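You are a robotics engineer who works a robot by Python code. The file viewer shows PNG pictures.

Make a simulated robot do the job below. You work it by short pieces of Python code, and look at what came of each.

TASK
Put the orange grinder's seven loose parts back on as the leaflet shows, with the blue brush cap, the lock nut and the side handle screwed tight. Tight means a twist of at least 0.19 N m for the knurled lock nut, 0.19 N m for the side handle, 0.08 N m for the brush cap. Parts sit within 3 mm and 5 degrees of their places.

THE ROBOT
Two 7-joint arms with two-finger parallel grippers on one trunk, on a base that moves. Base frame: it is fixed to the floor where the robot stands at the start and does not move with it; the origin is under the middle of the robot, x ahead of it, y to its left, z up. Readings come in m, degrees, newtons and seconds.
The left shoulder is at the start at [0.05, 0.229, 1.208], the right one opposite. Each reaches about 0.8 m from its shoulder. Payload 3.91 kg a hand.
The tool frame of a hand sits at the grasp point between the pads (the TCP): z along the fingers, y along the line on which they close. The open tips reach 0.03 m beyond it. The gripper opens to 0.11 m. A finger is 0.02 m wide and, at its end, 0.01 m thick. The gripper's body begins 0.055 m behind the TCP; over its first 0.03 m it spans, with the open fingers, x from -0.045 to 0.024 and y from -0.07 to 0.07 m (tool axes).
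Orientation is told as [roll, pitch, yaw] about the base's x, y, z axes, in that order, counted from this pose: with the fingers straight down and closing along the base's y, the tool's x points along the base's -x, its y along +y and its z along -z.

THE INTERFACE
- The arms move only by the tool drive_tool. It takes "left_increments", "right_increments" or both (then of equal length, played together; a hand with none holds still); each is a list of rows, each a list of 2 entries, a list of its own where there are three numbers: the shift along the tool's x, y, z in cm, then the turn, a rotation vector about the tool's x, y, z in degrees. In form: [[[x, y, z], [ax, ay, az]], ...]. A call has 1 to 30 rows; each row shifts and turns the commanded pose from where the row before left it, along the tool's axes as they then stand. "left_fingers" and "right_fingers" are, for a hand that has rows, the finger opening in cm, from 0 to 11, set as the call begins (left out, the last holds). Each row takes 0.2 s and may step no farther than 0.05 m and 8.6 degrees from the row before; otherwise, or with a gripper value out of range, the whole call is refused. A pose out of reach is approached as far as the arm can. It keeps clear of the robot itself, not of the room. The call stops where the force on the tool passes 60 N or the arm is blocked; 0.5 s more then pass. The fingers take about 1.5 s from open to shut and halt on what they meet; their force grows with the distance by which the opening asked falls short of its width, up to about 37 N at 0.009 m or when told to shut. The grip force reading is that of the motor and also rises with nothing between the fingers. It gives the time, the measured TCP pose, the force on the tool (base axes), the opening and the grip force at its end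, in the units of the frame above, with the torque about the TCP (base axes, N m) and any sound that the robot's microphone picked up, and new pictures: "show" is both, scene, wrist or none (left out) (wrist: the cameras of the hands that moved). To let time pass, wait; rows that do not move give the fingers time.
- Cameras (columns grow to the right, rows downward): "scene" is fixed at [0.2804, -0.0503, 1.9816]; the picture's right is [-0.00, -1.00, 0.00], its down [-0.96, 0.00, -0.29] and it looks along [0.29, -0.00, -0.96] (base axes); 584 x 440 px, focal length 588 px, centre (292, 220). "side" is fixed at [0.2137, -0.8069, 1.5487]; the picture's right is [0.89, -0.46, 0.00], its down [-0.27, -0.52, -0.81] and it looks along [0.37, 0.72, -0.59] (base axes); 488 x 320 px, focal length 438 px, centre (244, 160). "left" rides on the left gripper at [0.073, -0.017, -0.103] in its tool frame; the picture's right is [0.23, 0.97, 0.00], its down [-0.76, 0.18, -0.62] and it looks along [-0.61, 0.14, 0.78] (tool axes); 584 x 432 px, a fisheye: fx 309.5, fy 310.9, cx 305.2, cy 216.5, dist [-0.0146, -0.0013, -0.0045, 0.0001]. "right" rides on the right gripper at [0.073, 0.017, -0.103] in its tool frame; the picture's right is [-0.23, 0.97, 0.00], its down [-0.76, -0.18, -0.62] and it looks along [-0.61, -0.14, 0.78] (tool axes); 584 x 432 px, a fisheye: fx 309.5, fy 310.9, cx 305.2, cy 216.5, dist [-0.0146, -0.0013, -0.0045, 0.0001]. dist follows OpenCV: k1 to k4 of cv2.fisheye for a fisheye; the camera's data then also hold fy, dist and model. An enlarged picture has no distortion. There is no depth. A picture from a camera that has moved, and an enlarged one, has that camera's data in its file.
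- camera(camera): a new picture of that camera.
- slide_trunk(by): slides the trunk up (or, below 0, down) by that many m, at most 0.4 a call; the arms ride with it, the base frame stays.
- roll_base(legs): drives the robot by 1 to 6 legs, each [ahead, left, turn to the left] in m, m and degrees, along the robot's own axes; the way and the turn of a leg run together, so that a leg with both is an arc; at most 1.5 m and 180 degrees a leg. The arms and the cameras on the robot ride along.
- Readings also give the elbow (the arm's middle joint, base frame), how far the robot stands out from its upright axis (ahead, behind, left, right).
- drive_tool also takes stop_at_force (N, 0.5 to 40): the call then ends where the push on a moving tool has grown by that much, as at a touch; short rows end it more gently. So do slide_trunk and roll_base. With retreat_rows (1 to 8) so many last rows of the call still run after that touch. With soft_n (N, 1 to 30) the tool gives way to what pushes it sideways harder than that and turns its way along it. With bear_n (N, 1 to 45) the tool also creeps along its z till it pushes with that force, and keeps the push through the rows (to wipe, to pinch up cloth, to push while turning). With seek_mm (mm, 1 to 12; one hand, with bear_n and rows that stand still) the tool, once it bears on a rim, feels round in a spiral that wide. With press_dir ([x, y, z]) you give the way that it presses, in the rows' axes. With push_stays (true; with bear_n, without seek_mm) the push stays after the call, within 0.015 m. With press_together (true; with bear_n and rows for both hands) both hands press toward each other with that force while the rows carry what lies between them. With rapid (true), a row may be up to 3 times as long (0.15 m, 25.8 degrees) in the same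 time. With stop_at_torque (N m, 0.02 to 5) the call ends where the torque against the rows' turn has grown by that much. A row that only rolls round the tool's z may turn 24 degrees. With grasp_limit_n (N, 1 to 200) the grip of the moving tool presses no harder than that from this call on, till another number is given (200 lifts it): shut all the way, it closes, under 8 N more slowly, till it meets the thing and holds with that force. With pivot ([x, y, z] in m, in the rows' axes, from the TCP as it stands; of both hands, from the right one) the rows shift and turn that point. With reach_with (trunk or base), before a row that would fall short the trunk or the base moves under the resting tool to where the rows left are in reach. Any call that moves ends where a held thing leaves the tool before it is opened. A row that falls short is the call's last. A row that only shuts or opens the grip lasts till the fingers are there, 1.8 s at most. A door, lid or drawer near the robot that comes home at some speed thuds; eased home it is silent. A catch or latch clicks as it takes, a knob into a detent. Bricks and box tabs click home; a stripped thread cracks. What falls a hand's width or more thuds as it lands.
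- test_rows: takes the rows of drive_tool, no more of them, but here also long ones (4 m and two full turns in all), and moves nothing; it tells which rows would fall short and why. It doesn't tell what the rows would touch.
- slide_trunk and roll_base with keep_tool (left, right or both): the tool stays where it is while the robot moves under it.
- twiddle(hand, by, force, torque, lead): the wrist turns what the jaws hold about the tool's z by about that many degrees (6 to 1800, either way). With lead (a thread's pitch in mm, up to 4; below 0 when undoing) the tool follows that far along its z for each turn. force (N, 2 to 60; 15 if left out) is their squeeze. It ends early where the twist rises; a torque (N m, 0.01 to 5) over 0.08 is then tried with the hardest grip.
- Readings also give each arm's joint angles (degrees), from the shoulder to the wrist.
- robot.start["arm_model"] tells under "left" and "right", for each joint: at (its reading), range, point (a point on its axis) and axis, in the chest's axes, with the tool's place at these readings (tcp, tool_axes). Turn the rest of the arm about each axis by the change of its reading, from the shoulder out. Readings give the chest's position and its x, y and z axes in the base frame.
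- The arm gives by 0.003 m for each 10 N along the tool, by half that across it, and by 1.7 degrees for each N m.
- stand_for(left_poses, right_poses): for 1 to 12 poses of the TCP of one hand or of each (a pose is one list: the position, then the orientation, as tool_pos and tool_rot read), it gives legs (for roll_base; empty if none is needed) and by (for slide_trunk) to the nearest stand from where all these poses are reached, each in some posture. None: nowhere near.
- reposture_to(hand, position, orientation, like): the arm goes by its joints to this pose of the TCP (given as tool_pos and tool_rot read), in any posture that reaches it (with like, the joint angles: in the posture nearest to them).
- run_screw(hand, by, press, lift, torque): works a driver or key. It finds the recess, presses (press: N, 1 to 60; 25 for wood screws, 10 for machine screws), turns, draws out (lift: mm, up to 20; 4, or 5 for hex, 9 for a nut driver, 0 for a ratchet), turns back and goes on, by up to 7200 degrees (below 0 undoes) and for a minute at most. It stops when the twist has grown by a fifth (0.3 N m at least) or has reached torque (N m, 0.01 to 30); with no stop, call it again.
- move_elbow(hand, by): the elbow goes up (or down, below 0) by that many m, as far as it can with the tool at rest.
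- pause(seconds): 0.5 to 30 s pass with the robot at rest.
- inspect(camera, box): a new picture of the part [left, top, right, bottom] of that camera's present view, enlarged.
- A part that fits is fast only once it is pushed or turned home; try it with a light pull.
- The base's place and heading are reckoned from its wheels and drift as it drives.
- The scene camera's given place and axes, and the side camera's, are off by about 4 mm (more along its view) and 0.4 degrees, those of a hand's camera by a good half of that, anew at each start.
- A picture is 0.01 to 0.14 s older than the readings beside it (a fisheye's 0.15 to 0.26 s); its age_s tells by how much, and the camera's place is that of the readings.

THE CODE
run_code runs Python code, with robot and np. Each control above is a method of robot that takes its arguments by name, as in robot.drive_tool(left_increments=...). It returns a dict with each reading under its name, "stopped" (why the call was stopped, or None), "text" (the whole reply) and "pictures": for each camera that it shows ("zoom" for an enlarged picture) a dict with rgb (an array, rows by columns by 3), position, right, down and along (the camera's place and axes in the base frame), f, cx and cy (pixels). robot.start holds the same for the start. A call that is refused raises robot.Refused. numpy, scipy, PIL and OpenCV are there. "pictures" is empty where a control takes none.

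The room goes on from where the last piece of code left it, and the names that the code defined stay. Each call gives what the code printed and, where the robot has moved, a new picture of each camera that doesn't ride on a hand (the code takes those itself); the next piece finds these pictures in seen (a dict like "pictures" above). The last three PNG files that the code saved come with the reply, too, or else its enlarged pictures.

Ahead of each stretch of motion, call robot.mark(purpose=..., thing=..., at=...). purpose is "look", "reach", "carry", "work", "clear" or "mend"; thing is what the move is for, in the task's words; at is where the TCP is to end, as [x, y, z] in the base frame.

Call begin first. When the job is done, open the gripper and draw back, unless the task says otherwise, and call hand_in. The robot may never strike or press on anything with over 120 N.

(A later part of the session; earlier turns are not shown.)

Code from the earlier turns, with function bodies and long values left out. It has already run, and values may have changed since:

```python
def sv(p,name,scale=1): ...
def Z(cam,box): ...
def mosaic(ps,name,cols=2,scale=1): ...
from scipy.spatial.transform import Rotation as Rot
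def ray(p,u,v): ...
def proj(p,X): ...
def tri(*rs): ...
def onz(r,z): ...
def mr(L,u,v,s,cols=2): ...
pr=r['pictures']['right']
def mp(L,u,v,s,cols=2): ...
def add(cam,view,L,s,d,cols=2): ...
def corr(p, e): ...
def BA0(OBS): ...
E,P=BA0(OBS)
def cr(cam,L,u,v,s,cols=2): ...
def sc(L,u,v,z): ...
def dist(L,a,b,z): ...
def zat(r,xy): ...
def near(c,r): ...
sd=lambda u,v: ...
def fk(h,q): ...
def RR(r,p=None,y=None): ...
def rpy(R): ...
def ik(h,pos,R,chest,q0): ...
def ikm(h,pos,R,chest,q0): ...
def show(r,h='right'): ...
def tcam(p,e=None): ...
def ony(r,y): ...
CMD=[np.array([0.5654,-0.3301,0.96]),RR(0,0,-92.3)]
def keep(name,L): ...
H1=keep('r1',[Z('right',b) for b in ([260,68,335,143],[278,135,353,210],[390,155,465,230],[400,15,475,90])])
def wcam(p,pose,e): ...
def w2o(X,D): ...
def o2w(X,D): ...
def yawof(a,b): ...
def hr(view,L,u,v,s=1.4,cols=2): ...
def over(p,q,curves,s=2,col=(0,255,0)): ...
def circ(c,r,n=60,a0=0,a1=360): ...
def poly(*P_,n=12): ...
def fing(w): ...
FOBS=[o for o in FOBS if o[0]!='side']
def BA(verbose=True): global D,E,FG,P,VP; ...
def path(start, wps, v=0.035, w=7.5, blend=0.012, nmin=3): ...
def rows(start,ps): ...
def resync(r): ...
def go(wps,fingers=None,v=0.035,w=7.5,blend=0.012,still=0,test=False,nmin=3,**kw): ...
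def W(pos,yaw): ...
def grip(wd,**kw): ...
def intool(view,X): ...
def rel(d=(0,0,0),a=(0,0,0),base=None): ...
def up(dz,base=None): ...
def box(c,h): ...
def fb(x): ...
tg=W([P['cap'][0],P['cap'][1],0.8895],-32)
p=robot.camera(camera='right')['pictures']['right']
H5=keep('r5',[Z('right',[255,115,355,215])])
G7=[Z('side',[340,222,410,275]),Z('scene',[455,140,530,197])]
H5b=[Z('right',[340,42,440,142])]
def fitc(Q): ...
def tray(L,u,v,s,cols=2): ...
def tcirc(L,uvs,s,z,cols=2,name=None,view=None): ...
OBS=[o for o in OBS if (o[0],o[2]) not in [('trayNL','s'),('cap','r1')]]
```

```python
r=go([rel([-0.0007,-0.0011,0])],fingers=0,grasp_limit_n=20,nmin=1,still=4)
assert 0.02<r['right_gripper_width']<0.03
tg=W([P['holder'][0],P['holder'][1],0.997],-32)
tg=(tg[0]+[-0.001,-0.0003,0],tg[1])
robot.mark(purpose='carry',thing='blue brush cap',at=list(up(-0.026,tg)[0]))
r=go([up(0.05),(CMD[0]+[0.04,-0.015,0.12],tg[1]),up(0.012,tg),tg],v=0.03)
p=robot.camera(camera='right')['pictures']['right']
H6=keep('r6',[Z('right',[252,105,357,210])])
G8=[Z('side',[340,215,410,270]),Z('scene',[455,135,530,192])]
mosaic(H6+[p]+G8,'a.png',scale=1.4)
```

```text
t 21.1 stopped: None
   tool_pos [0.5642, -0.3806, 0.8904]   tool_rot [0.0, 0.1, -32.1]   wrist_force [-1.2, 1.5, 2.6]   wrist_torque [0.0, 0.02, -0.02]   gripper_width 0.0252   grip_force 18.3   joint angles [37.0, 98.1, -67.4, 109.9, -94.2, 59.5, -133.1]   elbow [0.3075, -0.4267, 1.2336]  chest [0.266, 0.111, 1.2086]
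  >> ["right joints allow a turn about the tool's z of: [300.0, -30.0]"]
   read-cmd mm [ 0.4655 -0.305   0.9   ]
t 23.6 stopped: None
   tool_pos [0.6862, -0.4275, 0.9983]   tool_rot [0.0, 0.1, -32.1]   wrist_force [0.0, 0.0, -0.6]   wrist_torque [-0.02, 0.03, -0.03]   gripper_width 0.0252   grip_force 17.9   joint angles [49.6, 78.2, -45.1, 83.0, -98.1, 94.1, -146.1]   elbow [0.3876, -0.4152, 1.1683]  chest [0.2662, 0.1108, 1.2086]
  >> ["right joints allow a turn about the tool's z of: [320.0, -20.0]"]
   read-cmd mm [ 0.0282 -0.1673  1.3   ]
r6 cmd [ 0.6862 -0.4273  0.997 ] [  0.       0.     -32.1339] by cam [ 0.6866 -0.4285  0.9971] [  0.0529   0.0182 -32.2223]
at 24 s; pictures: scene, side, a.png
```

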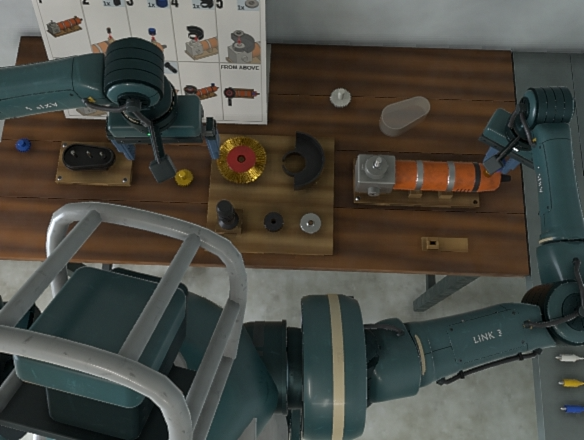

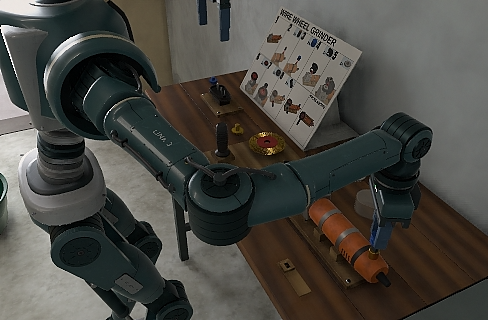

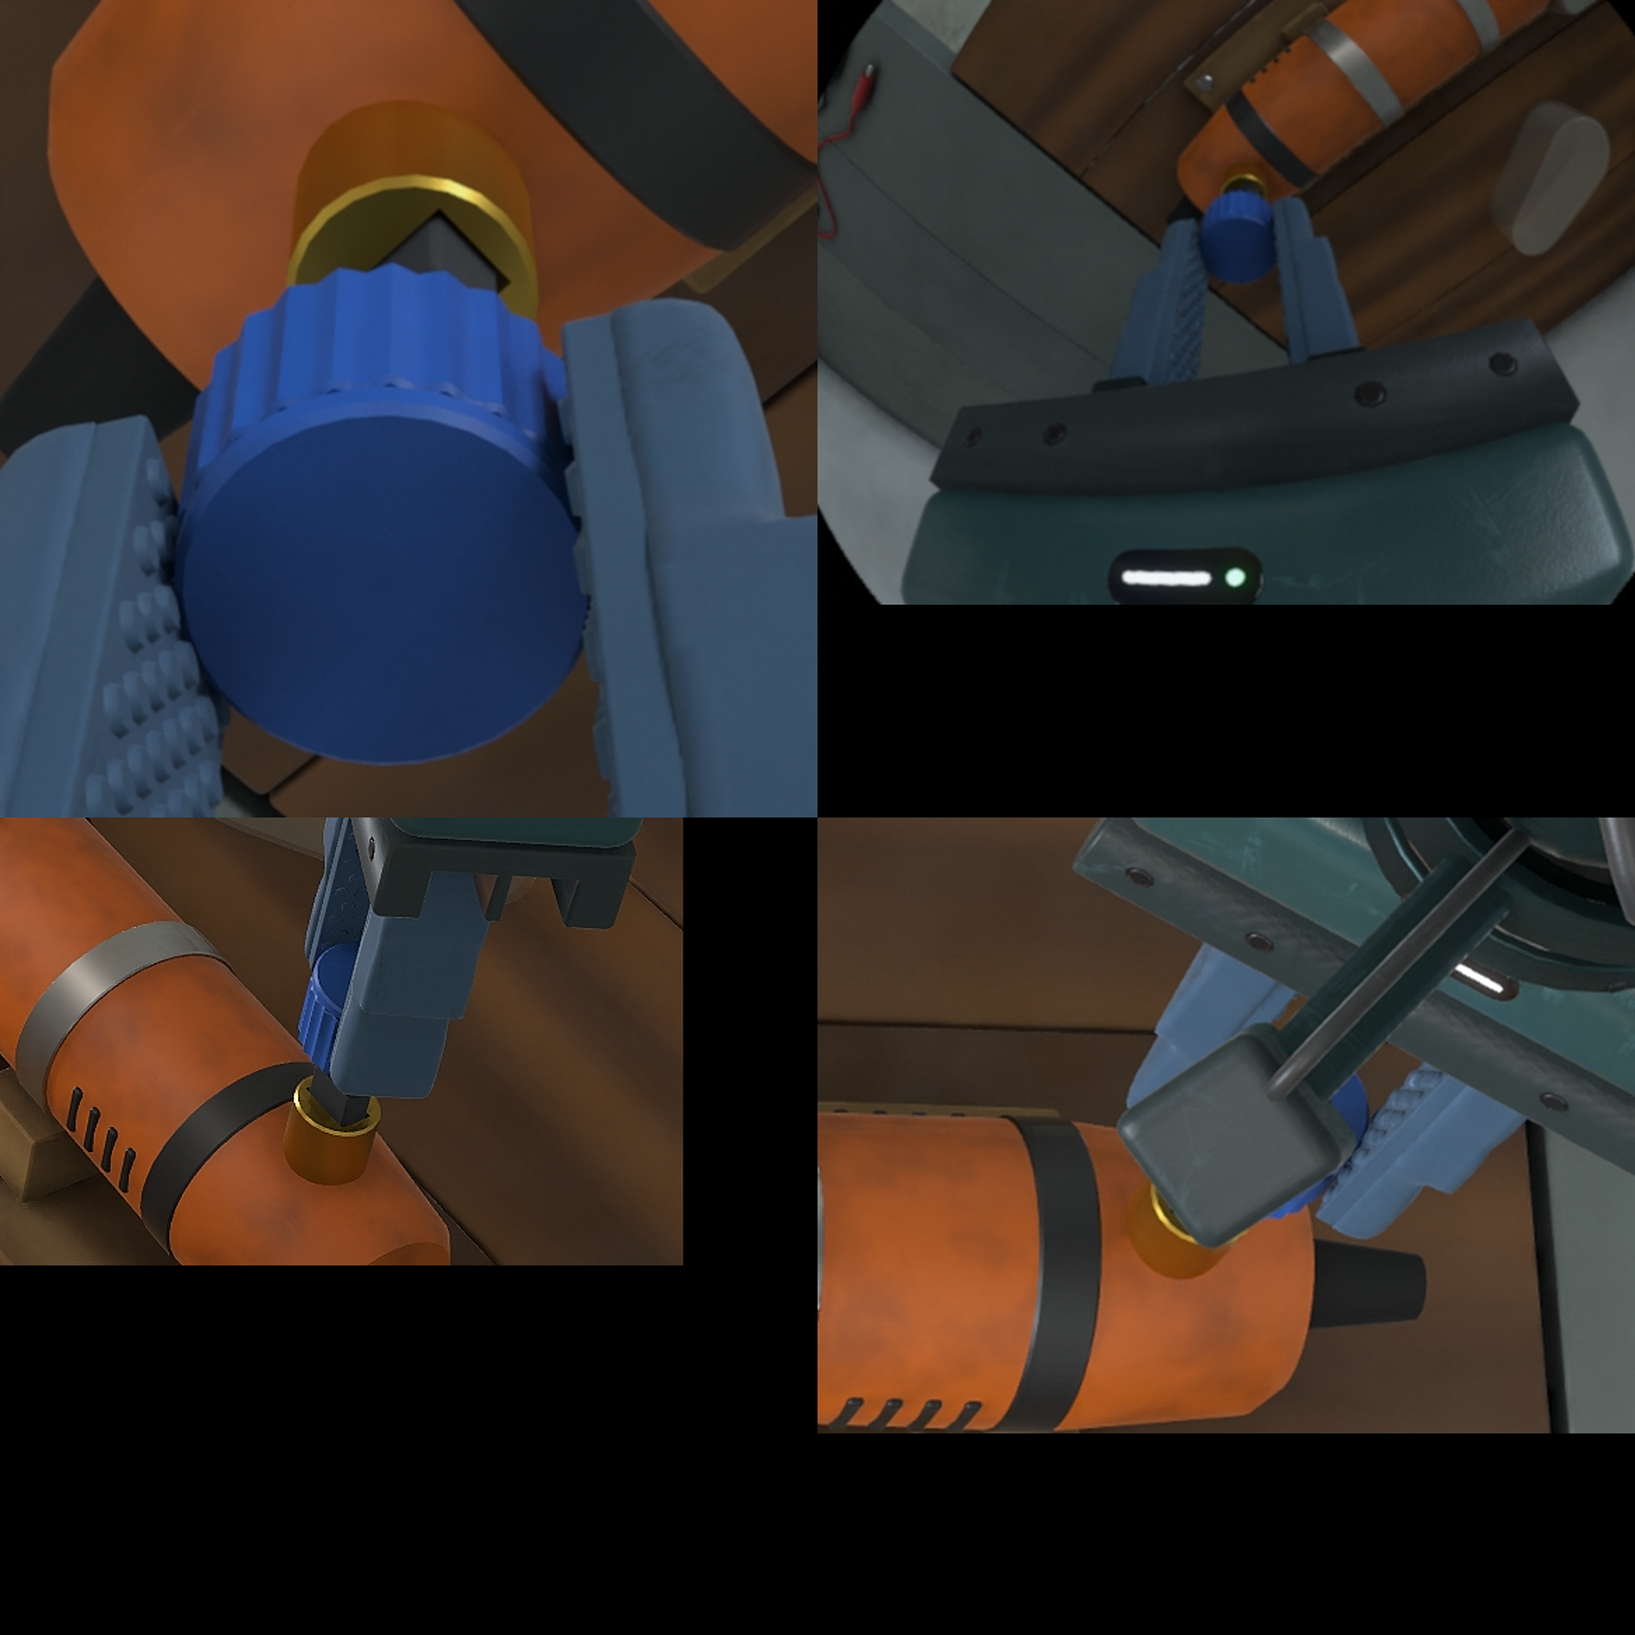

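```python
H6b=[Z('right',[242,28,312,98]),Z('right',[315,0,385,70])];mosaic(H6b,'a.png',2,1.4)
tcirc(H6,[(390,416),(385,764),(185,590),(587,610),(240,470),(530,470),(250,720),(520,722)],1.4,0.0158)
for uv in[(441,208),(511,283)]: print(onz(tray(H6,*uv,1.4),0.0565))
t,R=W([0,0,0],-32);print([RR(0,0,-32).T@(P[k]-P['holder']) for k in('hNL','hFL')])
```

```text
centre [0.1099 0.0264] r 12.436392361300697 err [ 0.08 -0.02 -0.09 -0.03 -0.   -0.04  0.07  0.03]
[0.0073 0.0057 0.0565]
[0.0004 0.0095 0.0565]
[array([ 0.0067,  0.0035, -0.0001]), array([-0.0003,  0.0074, -0.0001])]
at 24 s; pictures: a.png
```

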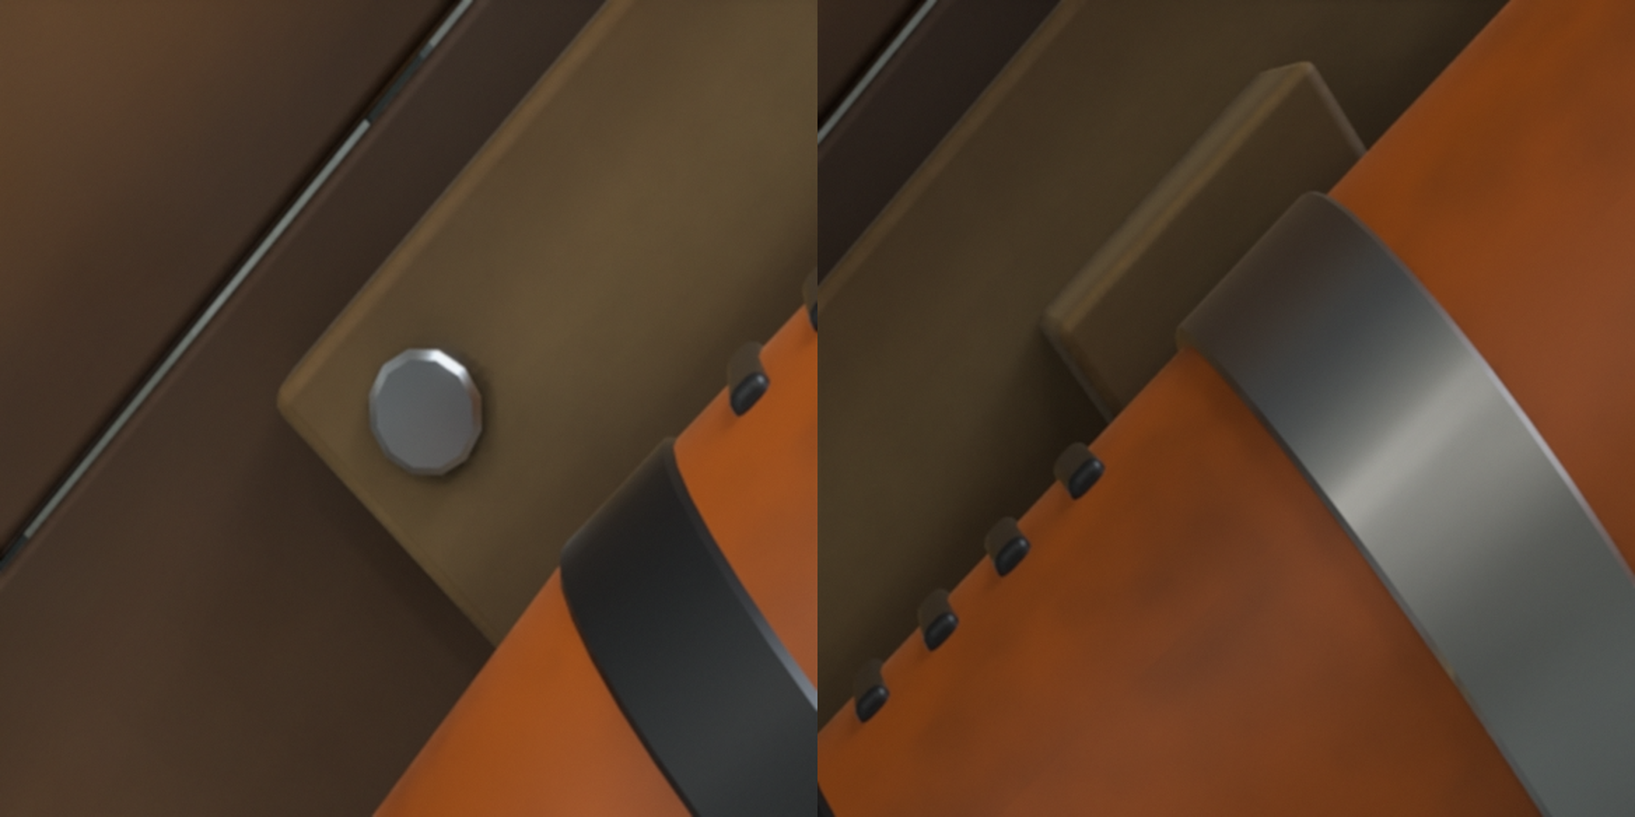

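```python
add('right','r6',H6b,1.4,{'bolt2':(425,415),'crad2NL':(1311,63),'crad2NR':(1056,330)})
add('right','r6',H6,1.4,{'hNL':(441,208),'hFL':(511,283)})
for (u,v,sx,y) in [(147,414,1,-.0126),(562,324,1,.0126)]:
    FOBS.append(('right','r6')+mp(H6,u,v,1.4)+(sx,y))
FOBS.append(('scene','r6')+mp(G8[1:],1315-817.6,1218-817.6,1.4,1)+(1,-.0126))
BA()
print(intool('r6',P['holder']),intool('r6',np.mean([P[k] for k in('hNL','hFL','hFR','hNR')],0)),P['holder'])
```

```text
res ['bolt2', 'right', 'r1'] [ 2.6206 -0.8614]
rms 0.7202159328910666 nfev 5 D [ 1.9355  0.5278 -0.0825] FG [0.0098 0.0278 0.0009]
right cam [ 1.2392  1.0069 -0.5967] [0.043  0.1781 0.1909]
r2 [ 0.5644 -0.327   0.8945] [  0.1175  -0.107  -92.283 ] minus cmd [-1.5888 -0.6791 -1.5119]
r3 [ 0.6862 -0.4269  0.9954] [  0.0774  -0.0183 -92.493 ] minus cmd [-0.5458  0.187   0.0577]
r5 [ 0.5622 -0.3789  0.8891] [  0.1219   0.0574 -32.1998] minus cmd [-1.5444  0.1292 -0.4442]
r6 [ 0.6849 -0.4291  0.9977] [ -0.0216   0.0341 -32.1413] minus cmd [-1.2355 -1.7852  0.662 ]
[0.0005 0.0019 0.0565] [0.0005 0.0017 0.0565] [ 0.6855 -0.4272  0.9411]
at 24 s; pictures: none, as the robot has not moved
```

```python
C6=(CMD[0].copy(),CMD[1].copy())
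r=go([rel([0.00045,0.0018,0.006]),rel([0.00045,0.0018,0.030])],v=0.004,blend=0.001,stop_at_force=3)
H7=keep('r7',[Z('right',[252,105,357,210])])
G9=[Z('side',[340,215,410,270])]
mosaic(H7+G9,'a.png',scale=1.4)
```

```text
t 25.7 stopped: stopped in row 8 (right hand): the force on the tool changed by as much as was asked; the commanded pose now lies on the row's line, as far along as the tool got
   tool_pos [0.6868, -0.4249, 0.9769]   tool_rot [0.0, 0.1, -32.1]   wrist_force [0.3, 0.3, -0.5]   wrist_torque [0.0, -0.01, 0.01]   gripper_width 0.0252   grip_force 18.4   joint angles [47.3, 78.0, -46.0, 83.1, -98.2, 90.9, -145.7]   elbow [0.3852, -0.4173, 1.1642]  chest [0.2661, 0.1108, 1.2085]
  >> ["right joints allow a turn about the tool's z of: [320.0, -20.0]", "stopped in row 8 (right hand): the force on the tool changed by as much as was asked; the commanded pose now lies on the row's line, as far along as the tool got"]
   read-cmd mm [0.0519 0.6691 9.9   ]
r7 cmd [ 0.6868 -0.4249  0.9769] [ -0.    0.1 -32.1] by cam [ 0.6855 -0.426   0.9776] [ -0.0333   0.045  -32.1852]
at 26 s; pictures: scene, side, a.png
```

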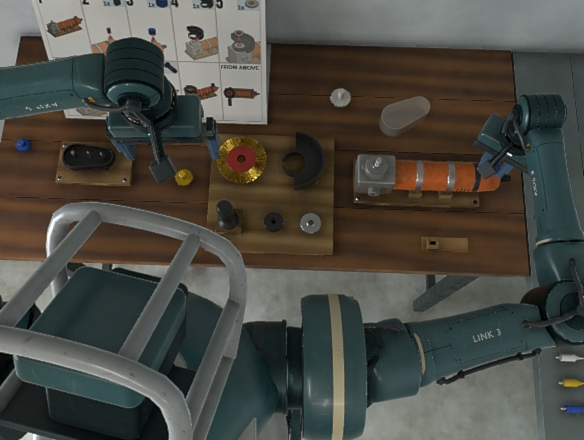

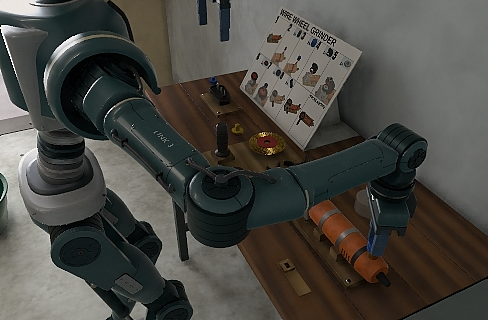

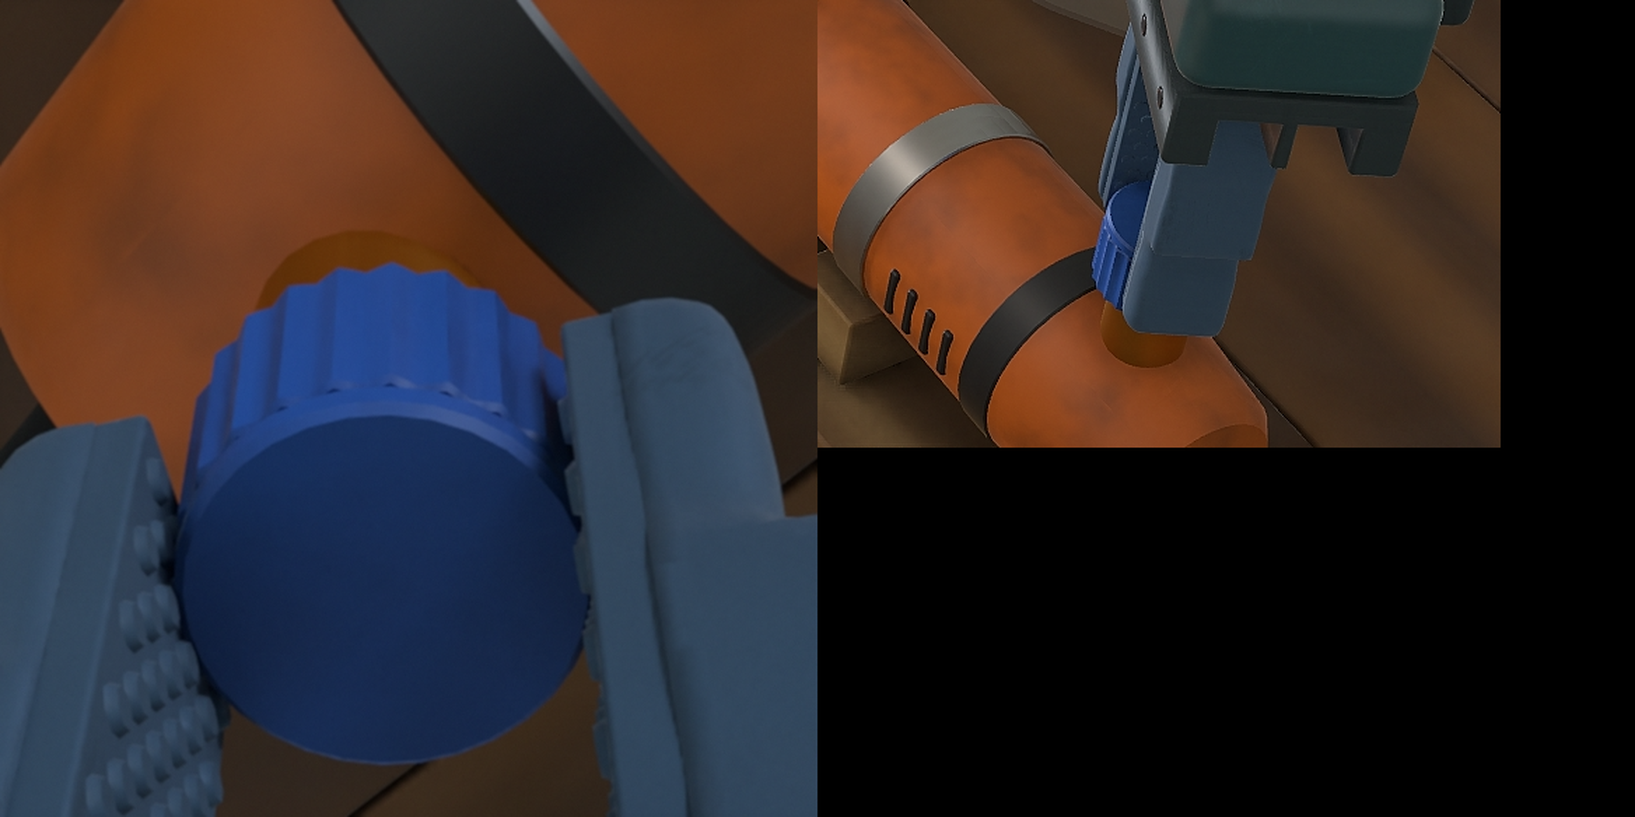

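```python
def around(X,view_pose=None,sz=70):
    pose=view_pose or (o2w(CMD[0],D),Rot.from_rotvec([0,0,-D[2]]).as_matrix()@CMD[1])
    u,v=proj(wcam(pr,pose,E['right']),X)[0]
    l=int(np.clip(u-sz/2,0,584-sz));t=int(np.clip(v-sz/2,0,432-sz))
    return Z('right',[l,t,l+sz,t+sz])
H7b=[around(P['bolt2']),around((P['crad2NL']+P['crad2NR'])/2)];G10=[Z('scene',[455,135,530,192])]
mosaic(H7b+G10,'a.png',2,1.4)
```

```text
at 26 s; pictures: a.png
```

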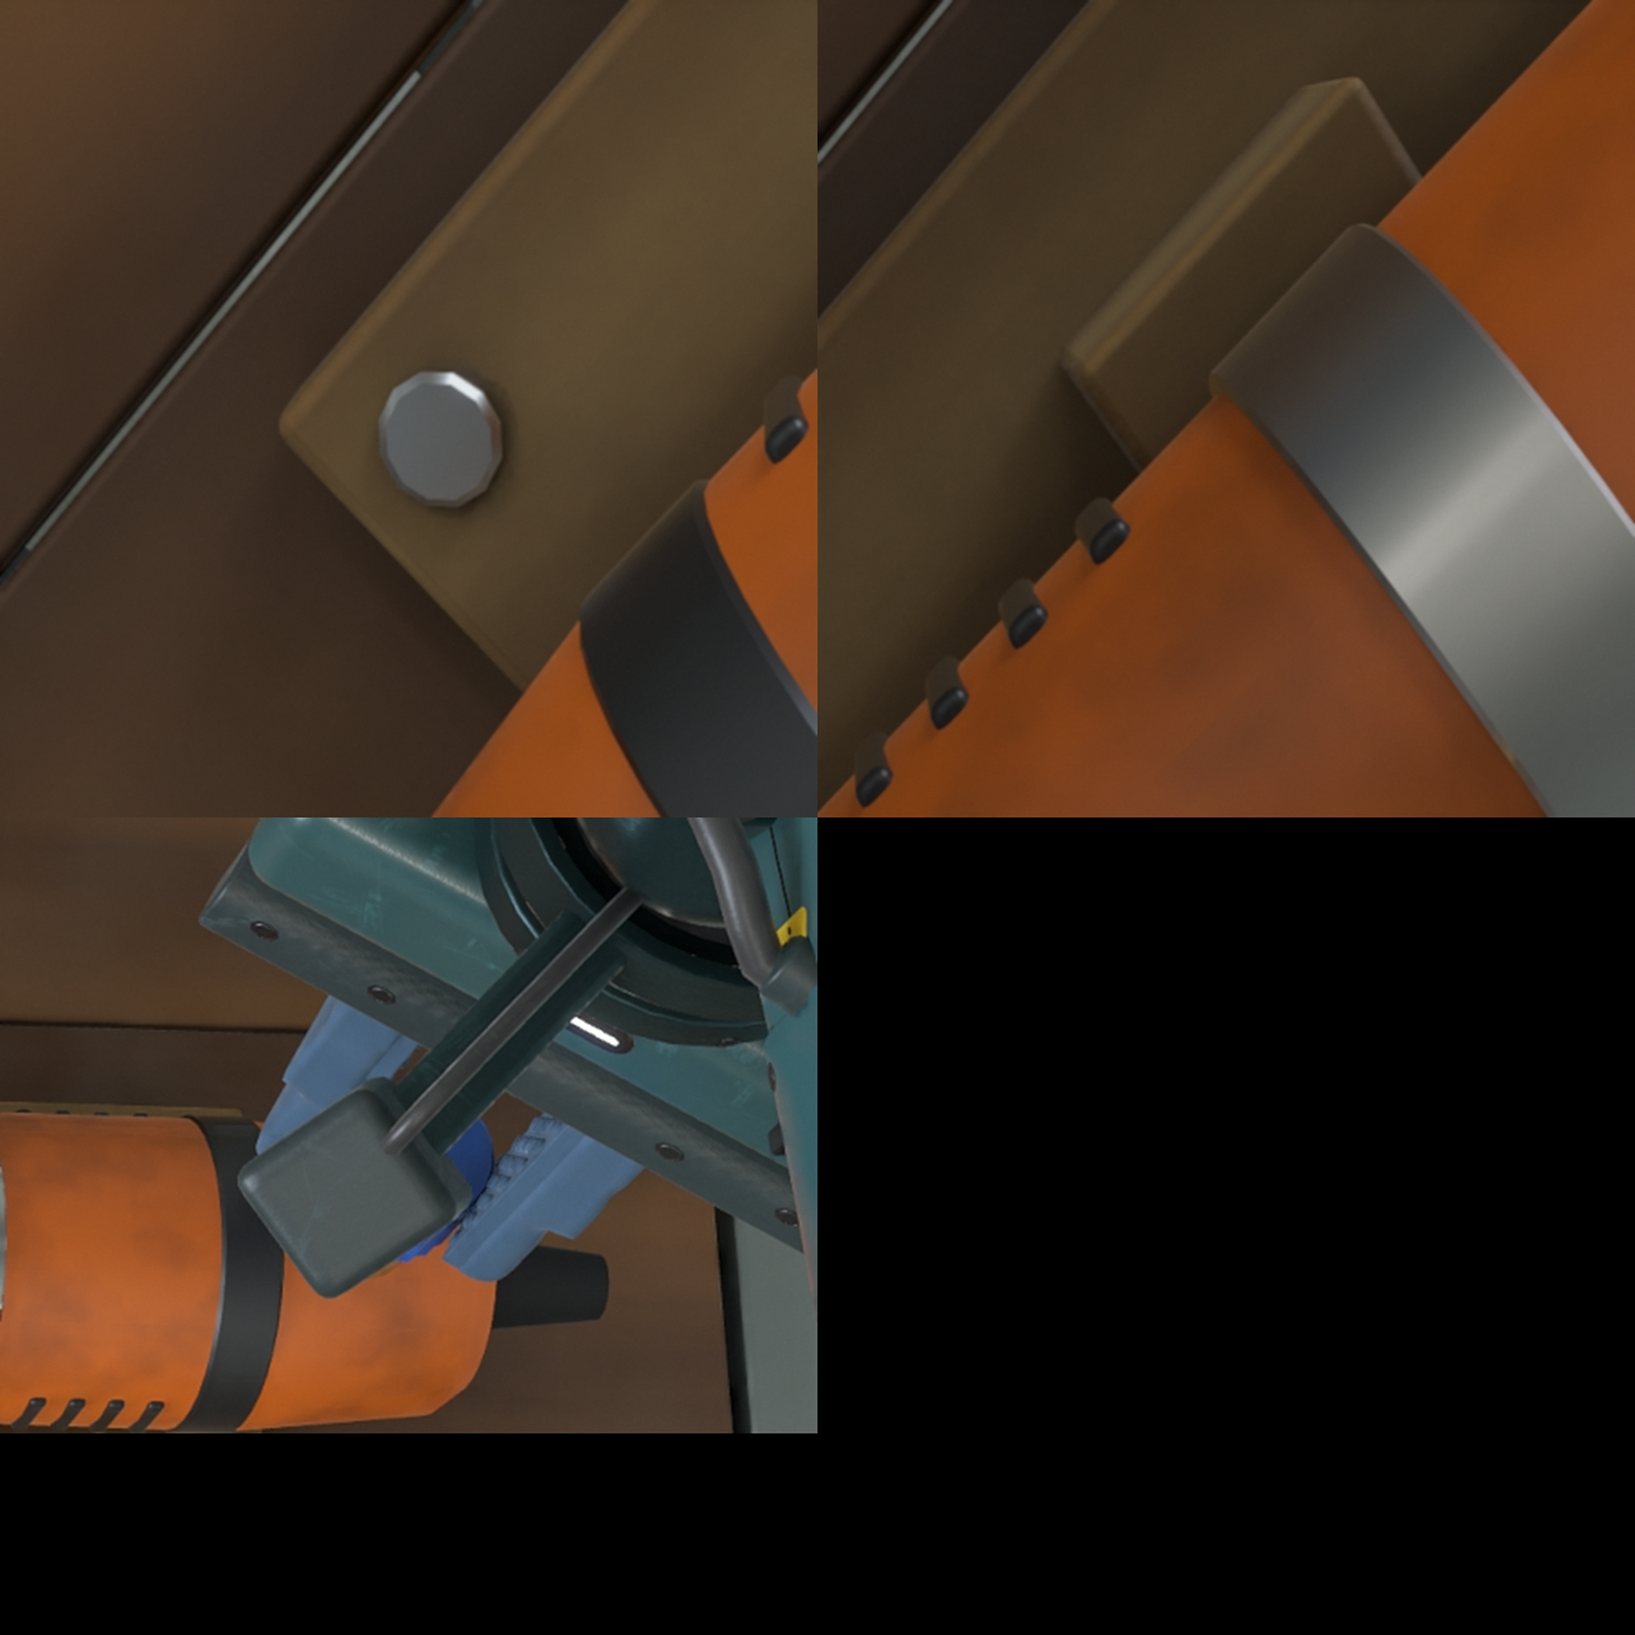

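```python
add('right','r7',H7b,1.4,{'bolt2':(440,442),'crad2NL':(1357,78),'crad2NR':(1077,373)})
FOBS.append(('scene','r7')+mp(G10,442,1260-817.6,1.4,1)+(1,-.0126))
BA()
print(intool('r7',P['holder']),intool('r7',np.mean([P[k] for k in('hNL','hFL','hFR','hNR')],0)),P['holder'])
t,R=VP['r7']
g=Z('side',[350,228,400,268])
cs=[t+circ([0,0,.0158],.0125)@R.T,t+circ([0,0,.0353],.0135)@R.T,circ(P['holder'],.0095)]
mosaic([over(g,corr(g,E['side']),cs,2),over(g,corr(g,E['side']),[],2)],'a.png')
```

```text
res ['bolt2', 'right', 'r1'] [ 2.7008 -0.8938]
rms 0.7177586613374717 nfev 5 D [ 1.7983  0.5623 -0.069 ] FG [0.0098 0.0276 0.0009]
right cam [ 1.249   1.0519 -0.6622] [0.0274 0.173  0.1991]
r3 [ 0.6861 -0.4269  0.9954] [  0.0739  -0.0161 -92.4998] minus cmd [-0.6189  0.193   0.0535]
r5 [ 0.5622 -0.3789  0.8891] [  0.1201   0.059  -32.2094] minus cmd [-1.5668  0.1284 -0.413 ]
r6 [ 0.6848 -0.4291  0.9977] [ -0.0264   0.0474 -32.106 ] minus cmd [-1.3563 -1.7515  0.7372]
r7 [ 0.6853 -0.4261  0.9772] [ -0.0031   0.0407 -32.1536] minus cmd [-1.4606 -1.2043  0.3036]
[-0.0007 -0.0009  0.0359] [-0.0007 -0.0011  0.0358] [ 0.6854 -0.4272  0.9413]
at 26 s; pictures: a.png
```

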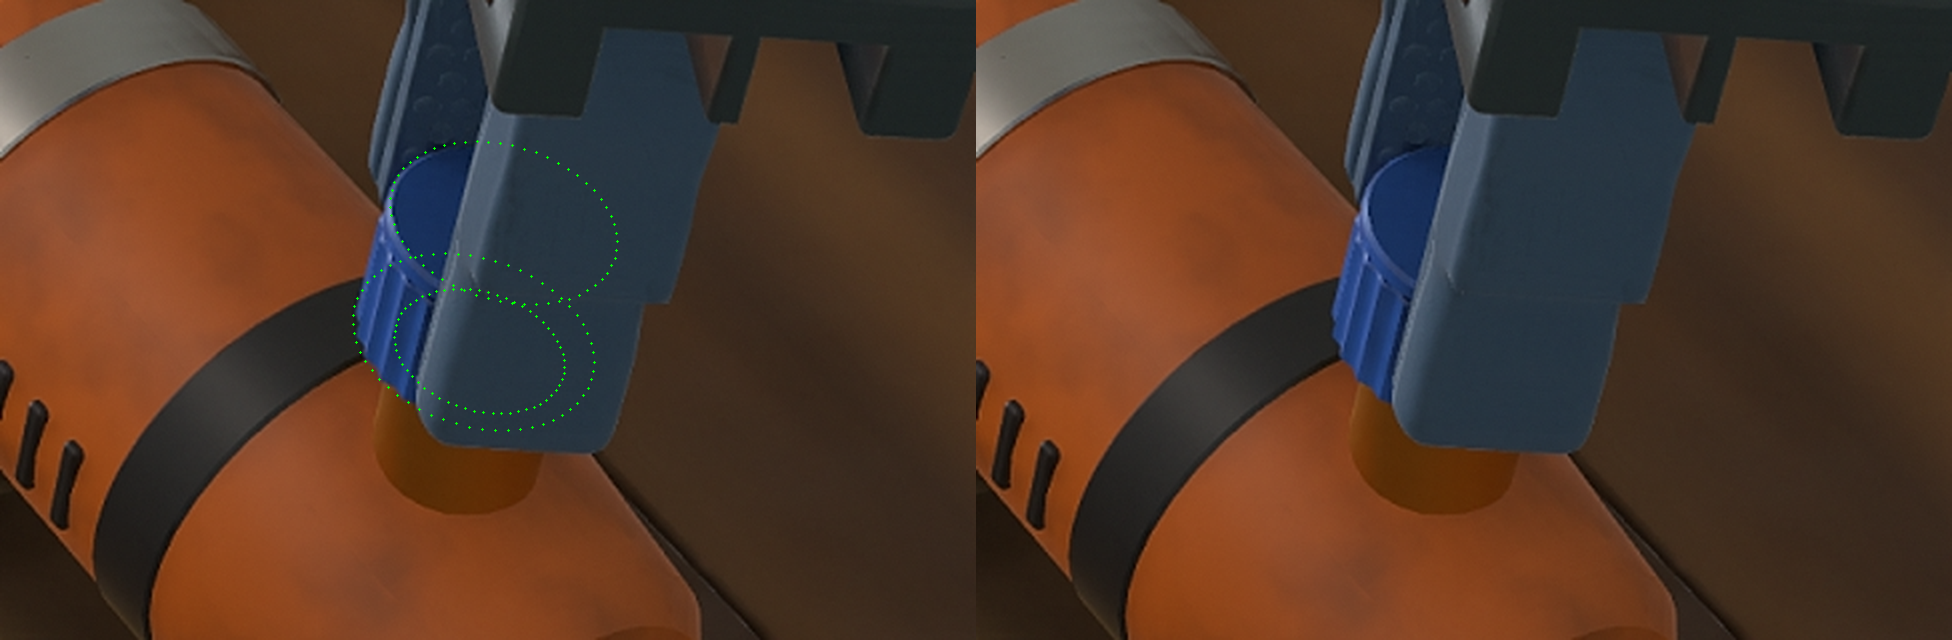

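```python
r=go([rel([-0.0007,-0.001,-0.0003]),rel([-0.0007,-0.001,0.010])],v=0.0015,blend=0.0001,stop_at_force=3)
H8=keep('r8',[around(P['bolt2']),around((P['crad2NL']+P['crad2NR'])/2)]);G11=[Z('scene',[455,135,530,192]),Z('side',[350,228,400,268])]
mosaic(H8+G11,'a.png',2,1.4)
```

```text
t 27.5 stopped: stopped in row 6 (right hand): the force on the tool changed by as much as was asked; the commanded pose now lies on the row's line, as far along as the tool got
   tool_pos [0.6883, -0.4261, 0.9737]   tool_rot [0.0, 0.1, -32.1]   wrist_force [-0.1, 0.1, 0.1]   wrist_torque [0.02, 0.03, 0.0]   gripper_width 0.0252   grip_force 17.4   joint angles [47.0, 78.0, -46.1, 82.8, -98.3, 90.6, -145.9]   elbow [0.3852, -0.4173, 1.1642]  chest [0.2662, 0.1108, 1.2086]
  >> ["right joints allow a turn about the tool's z of: [320.0, -20.0]", "stopped in row 6 (right hand): the force on the tool changed by as much as was asked; the commanded pose now lies on the row's line, as far along as the tool got"]
   read-cmd mm [1.4532 0.0098 6.8012]
r8 cmd [ 0.6883 -0.4261  0.9737] [ -0.    0.1 -32.1] by cam [ 0.687  -0.4276  0.974 ] [  0.0378  -0.0238 -32.1877]
at 27 s; pictures: scene, side, a.png
```

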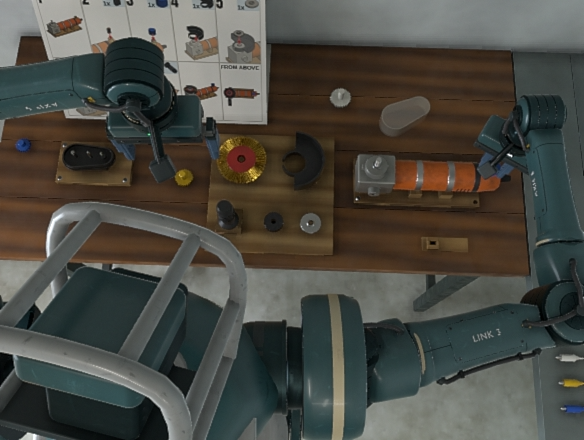

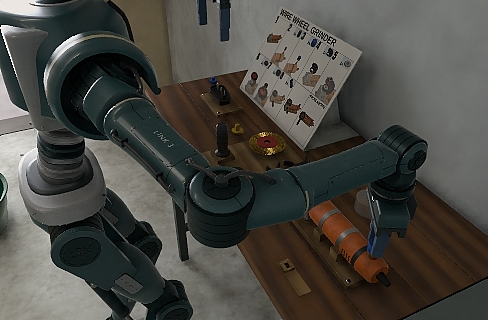

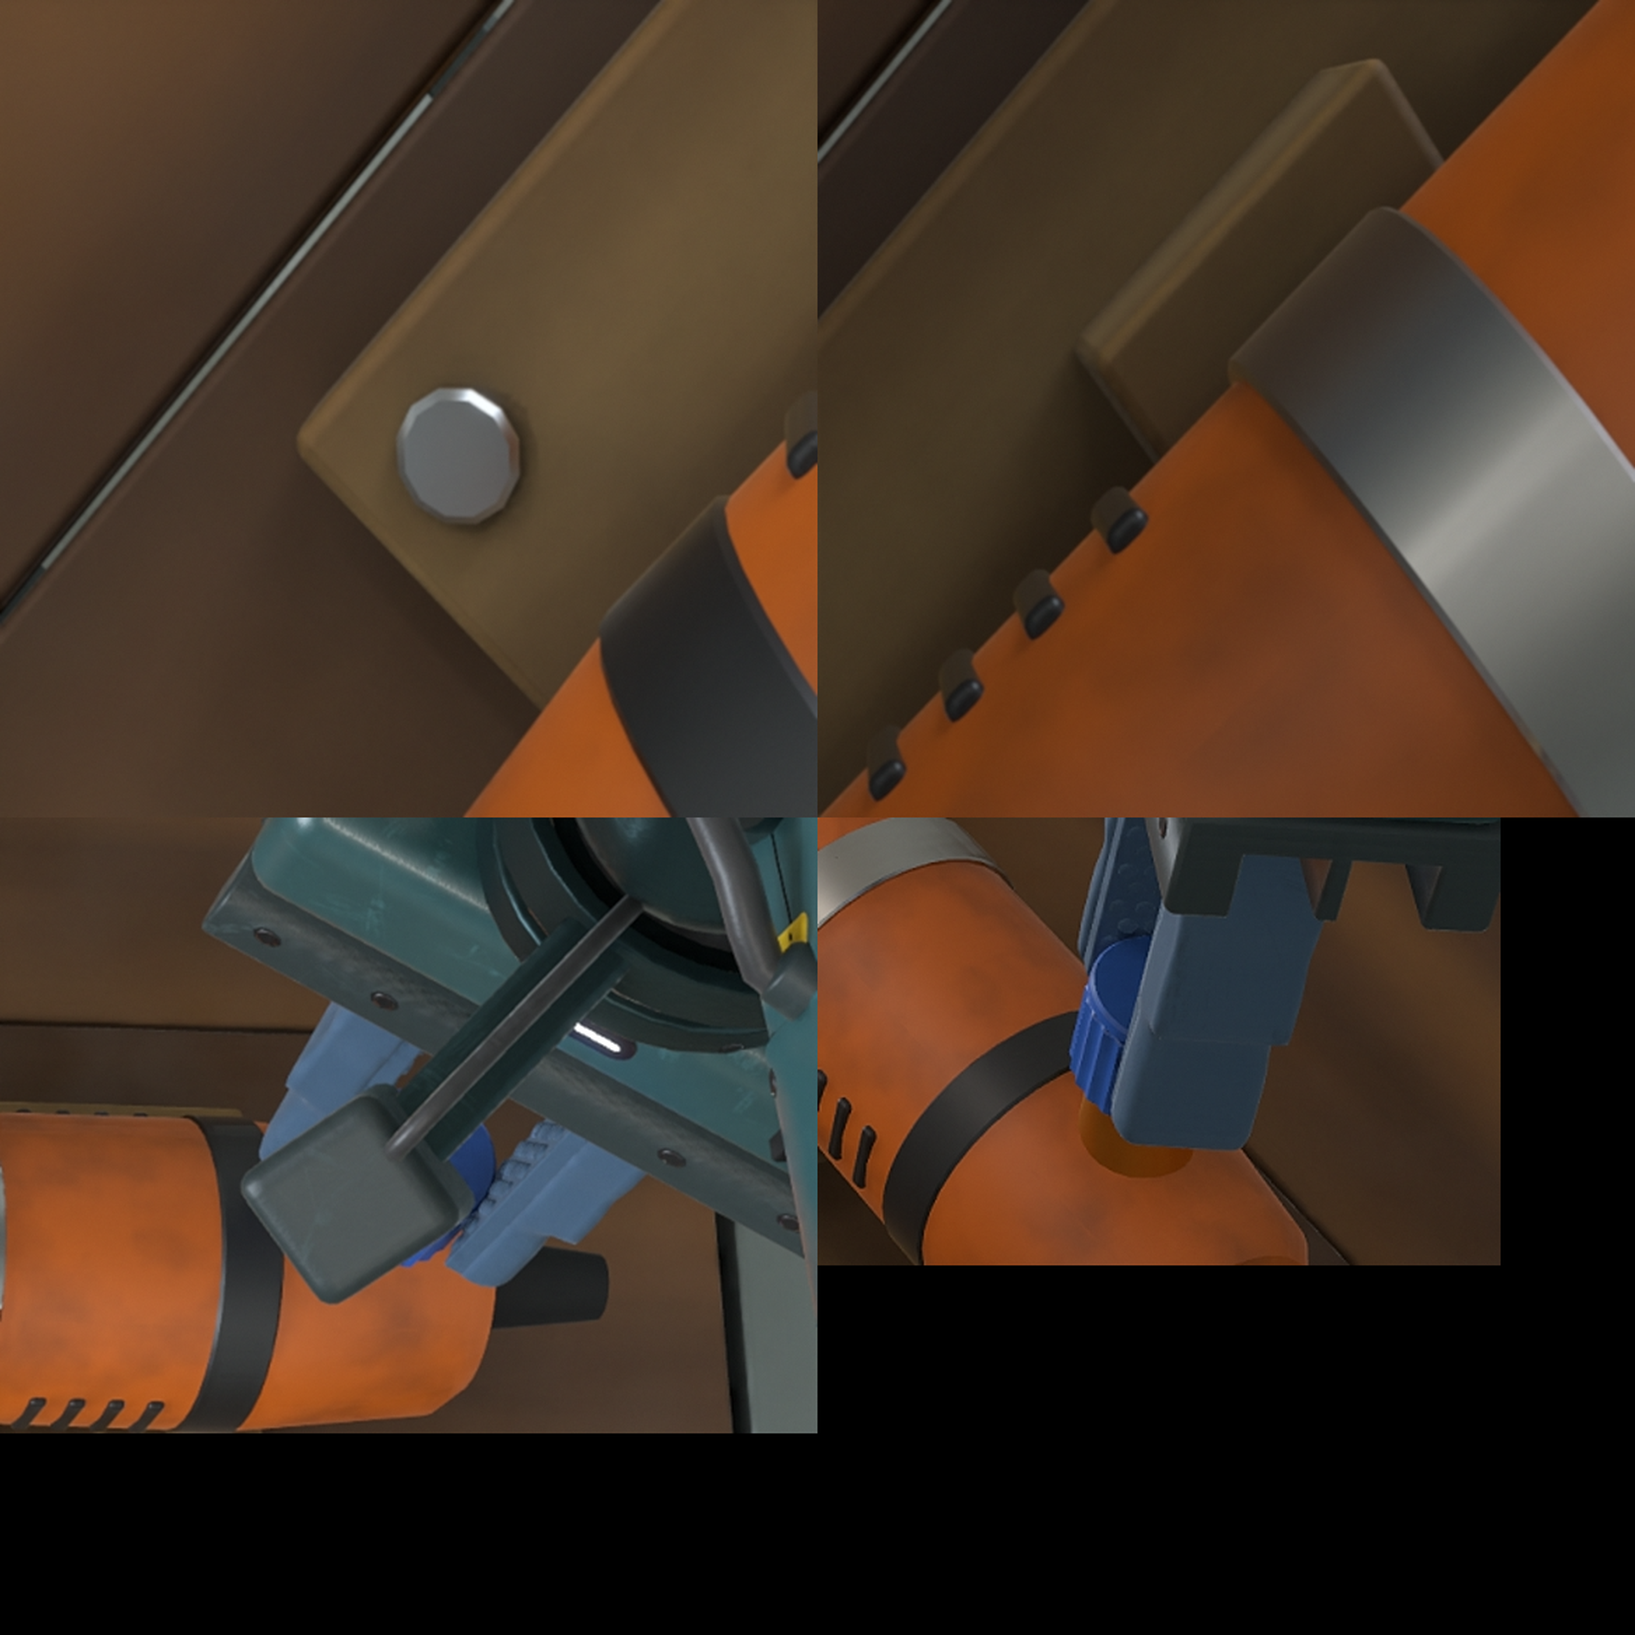

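```python
add('right','r8',H8,1.4,{'bolt2':(459,458),'crad2NL':(1381,59),'crad2NR':(1092,357)})
FOBS.append(('scene','r8')+mp(G11[:1],444,1265-817.6,1.4,1)+(1,-.0126))
BA();print(intool('r8',P['holder']))
robot.mark(purpose='work',thing='blue brush cap',at=list(up(-0.002)[0]))
r=robot.drive_tool(right_increments=[[[0,0,0],[0,0,10.4]]]*30,bear_n=3,stop_at_torque=0.09,grasp_limit_n=11);show(r);resync(r)
mosaic([Z('right',[252,105,357,210]),Z('side',[350,228,400,268])],'a.png',2,1.4)
```

```text
res ['bolt2', 'right', 'r1'] [ 2.7679 -0.9778]
rms 0.7181623137062446 nfev 5 D [ 1.9141  0.5434 -0.0657] FG [0.0098 0.0277 0.0009]
right cam [ 1.2509  1.0599 -0.6363] [0.0458 0.1745 0.1889]
r5 [ 0.5621 -0.3788  0.8891] [  0.1208   0.0579 -32.2119] minus cmd [-1.6221  0.1648 -0.45  ]
r6 [ 0.6848 -0.4291  0.9976] [ -0.0234   0.0411 -32.0988] minus cmd [-1.3737 -1.745   0.638 ]
r7 [ 0.6853 -0.4261  0.9771] [  0.0018   0.0325 -32.1476] minus cmd [-1.4881 -1.1976  0.1845]
r8 [ 0.6855 -0.4274  0.9742] [ -0.0041   0.0644 -32.1032] minus cmd [-2.8098 -1.2981  0.4687]
[0.0002 0.0001 0.033 ]
t 33.9 stopped: None
   tool_pos [0.687, -0.4266, 0.9742]   tool_rot [0.1, 0.2, 15.8]   wrist_force [0.7, -0.6, 1.8]   wrist_torque [0.02, 0.01, 0.02]   gripper_width 0.0252   grip_force 11.4   joint angles [40.1, 75.9, -36.5, 82.6, -101.2, 93.2, 165.6]   elbow [0.3903, -0.4139, 1.1528]  chest [0.2661, 0.1109, 1.2086]
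  >> ["right joints allow a turn about the tool's z of: [0.0, -330.0]"]
at 34 s; pictures: scene, side, a.png
```

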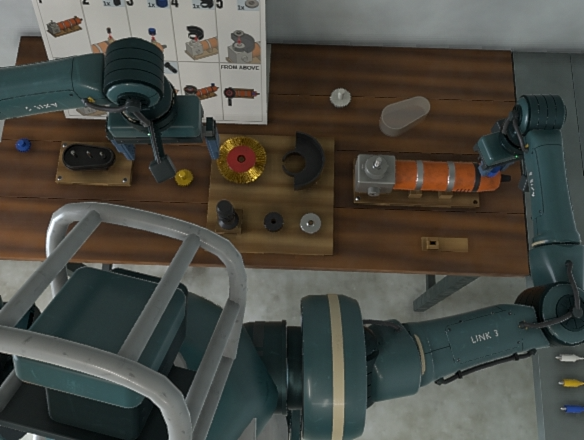

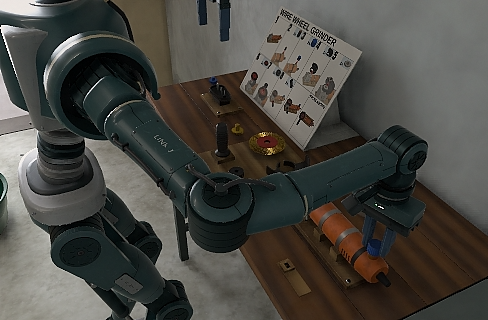

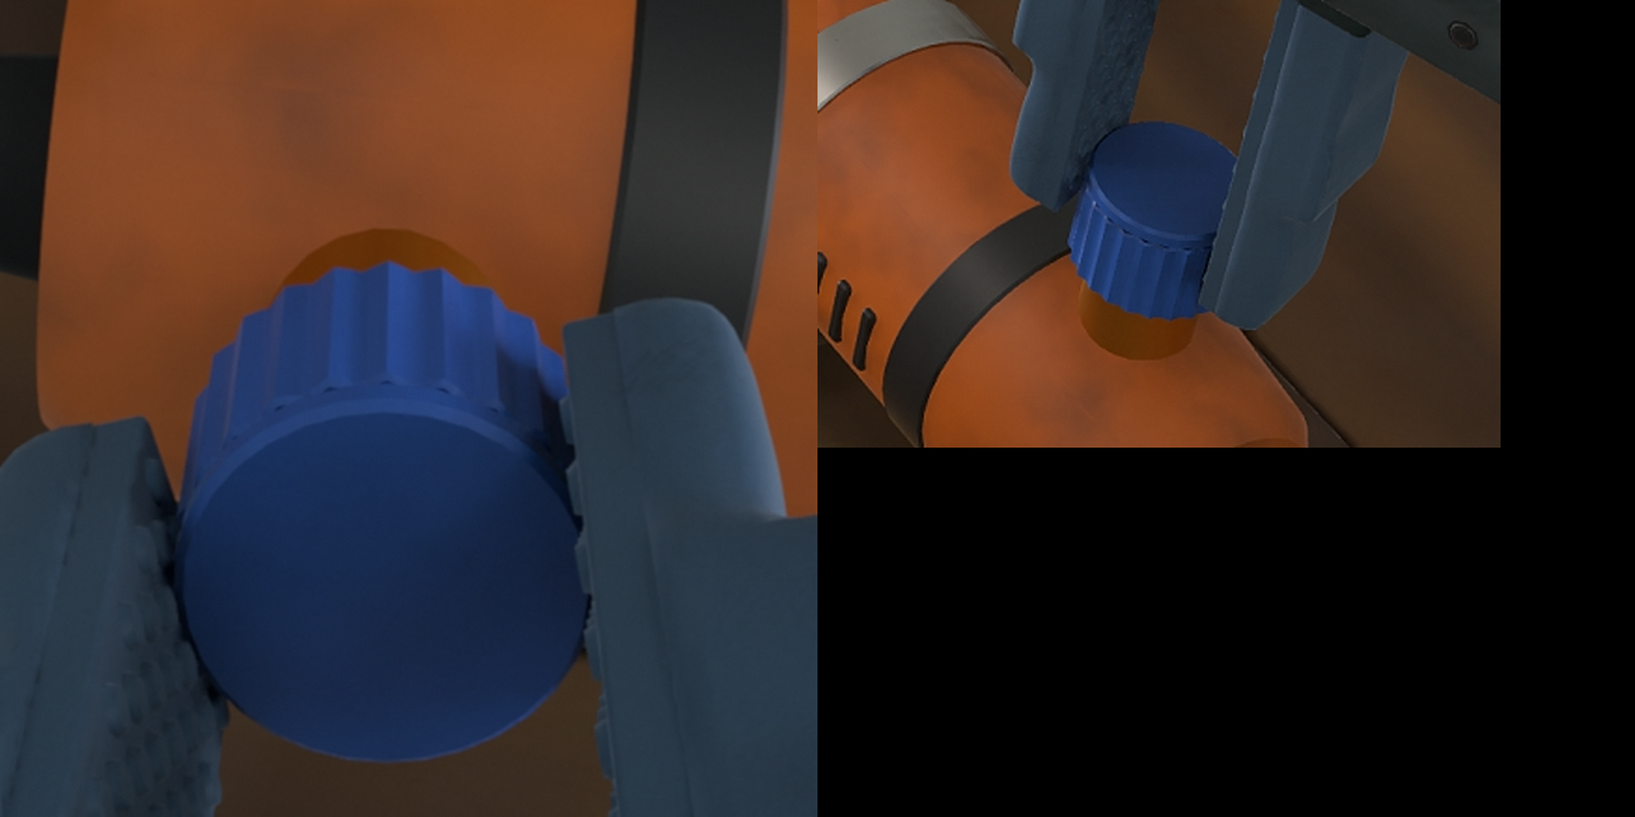

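```python
Ga=Z('side',[350,228,400,268])
r=robot.twiddle(hand='right',by=900,force=15,torque=0.12,lead=1.5);show(r);resync(r)
Gb=Z('side',[350,228,400,268])
mosaic([Z('right',[252,105,357,210]),Z('scene',[455,135,530,192]),Ga,Gb],'a.png',2,1.4)
```

```text
t 73.7 stopped: the twist at the wrist rose to the torque asked for
   tool_pos [0.6867, -0.4264, 0.9712]   tool_rot [-0.1, 0.4, -146.0]   wrist_force [0.0, 0.0, -0.4]   wrist_torque [-0.04, 0.03, -0.01]   gripper_width 0.0405   grip_force 0.2   joint angles [40.8, 76.7, -38.7, 82.7, -100.0, 91.4, -32.8]   elbow [0.3853, -0.415, 1.1556]  chest [0.2662, 0.1107, 1.2086]
  >> ['fingers rolled: 754.0', 'strokes: 7', 'stopped: the twist at the wrist rose to the torque asked for']
at 74 s; pictures: scene, side, a.png
```

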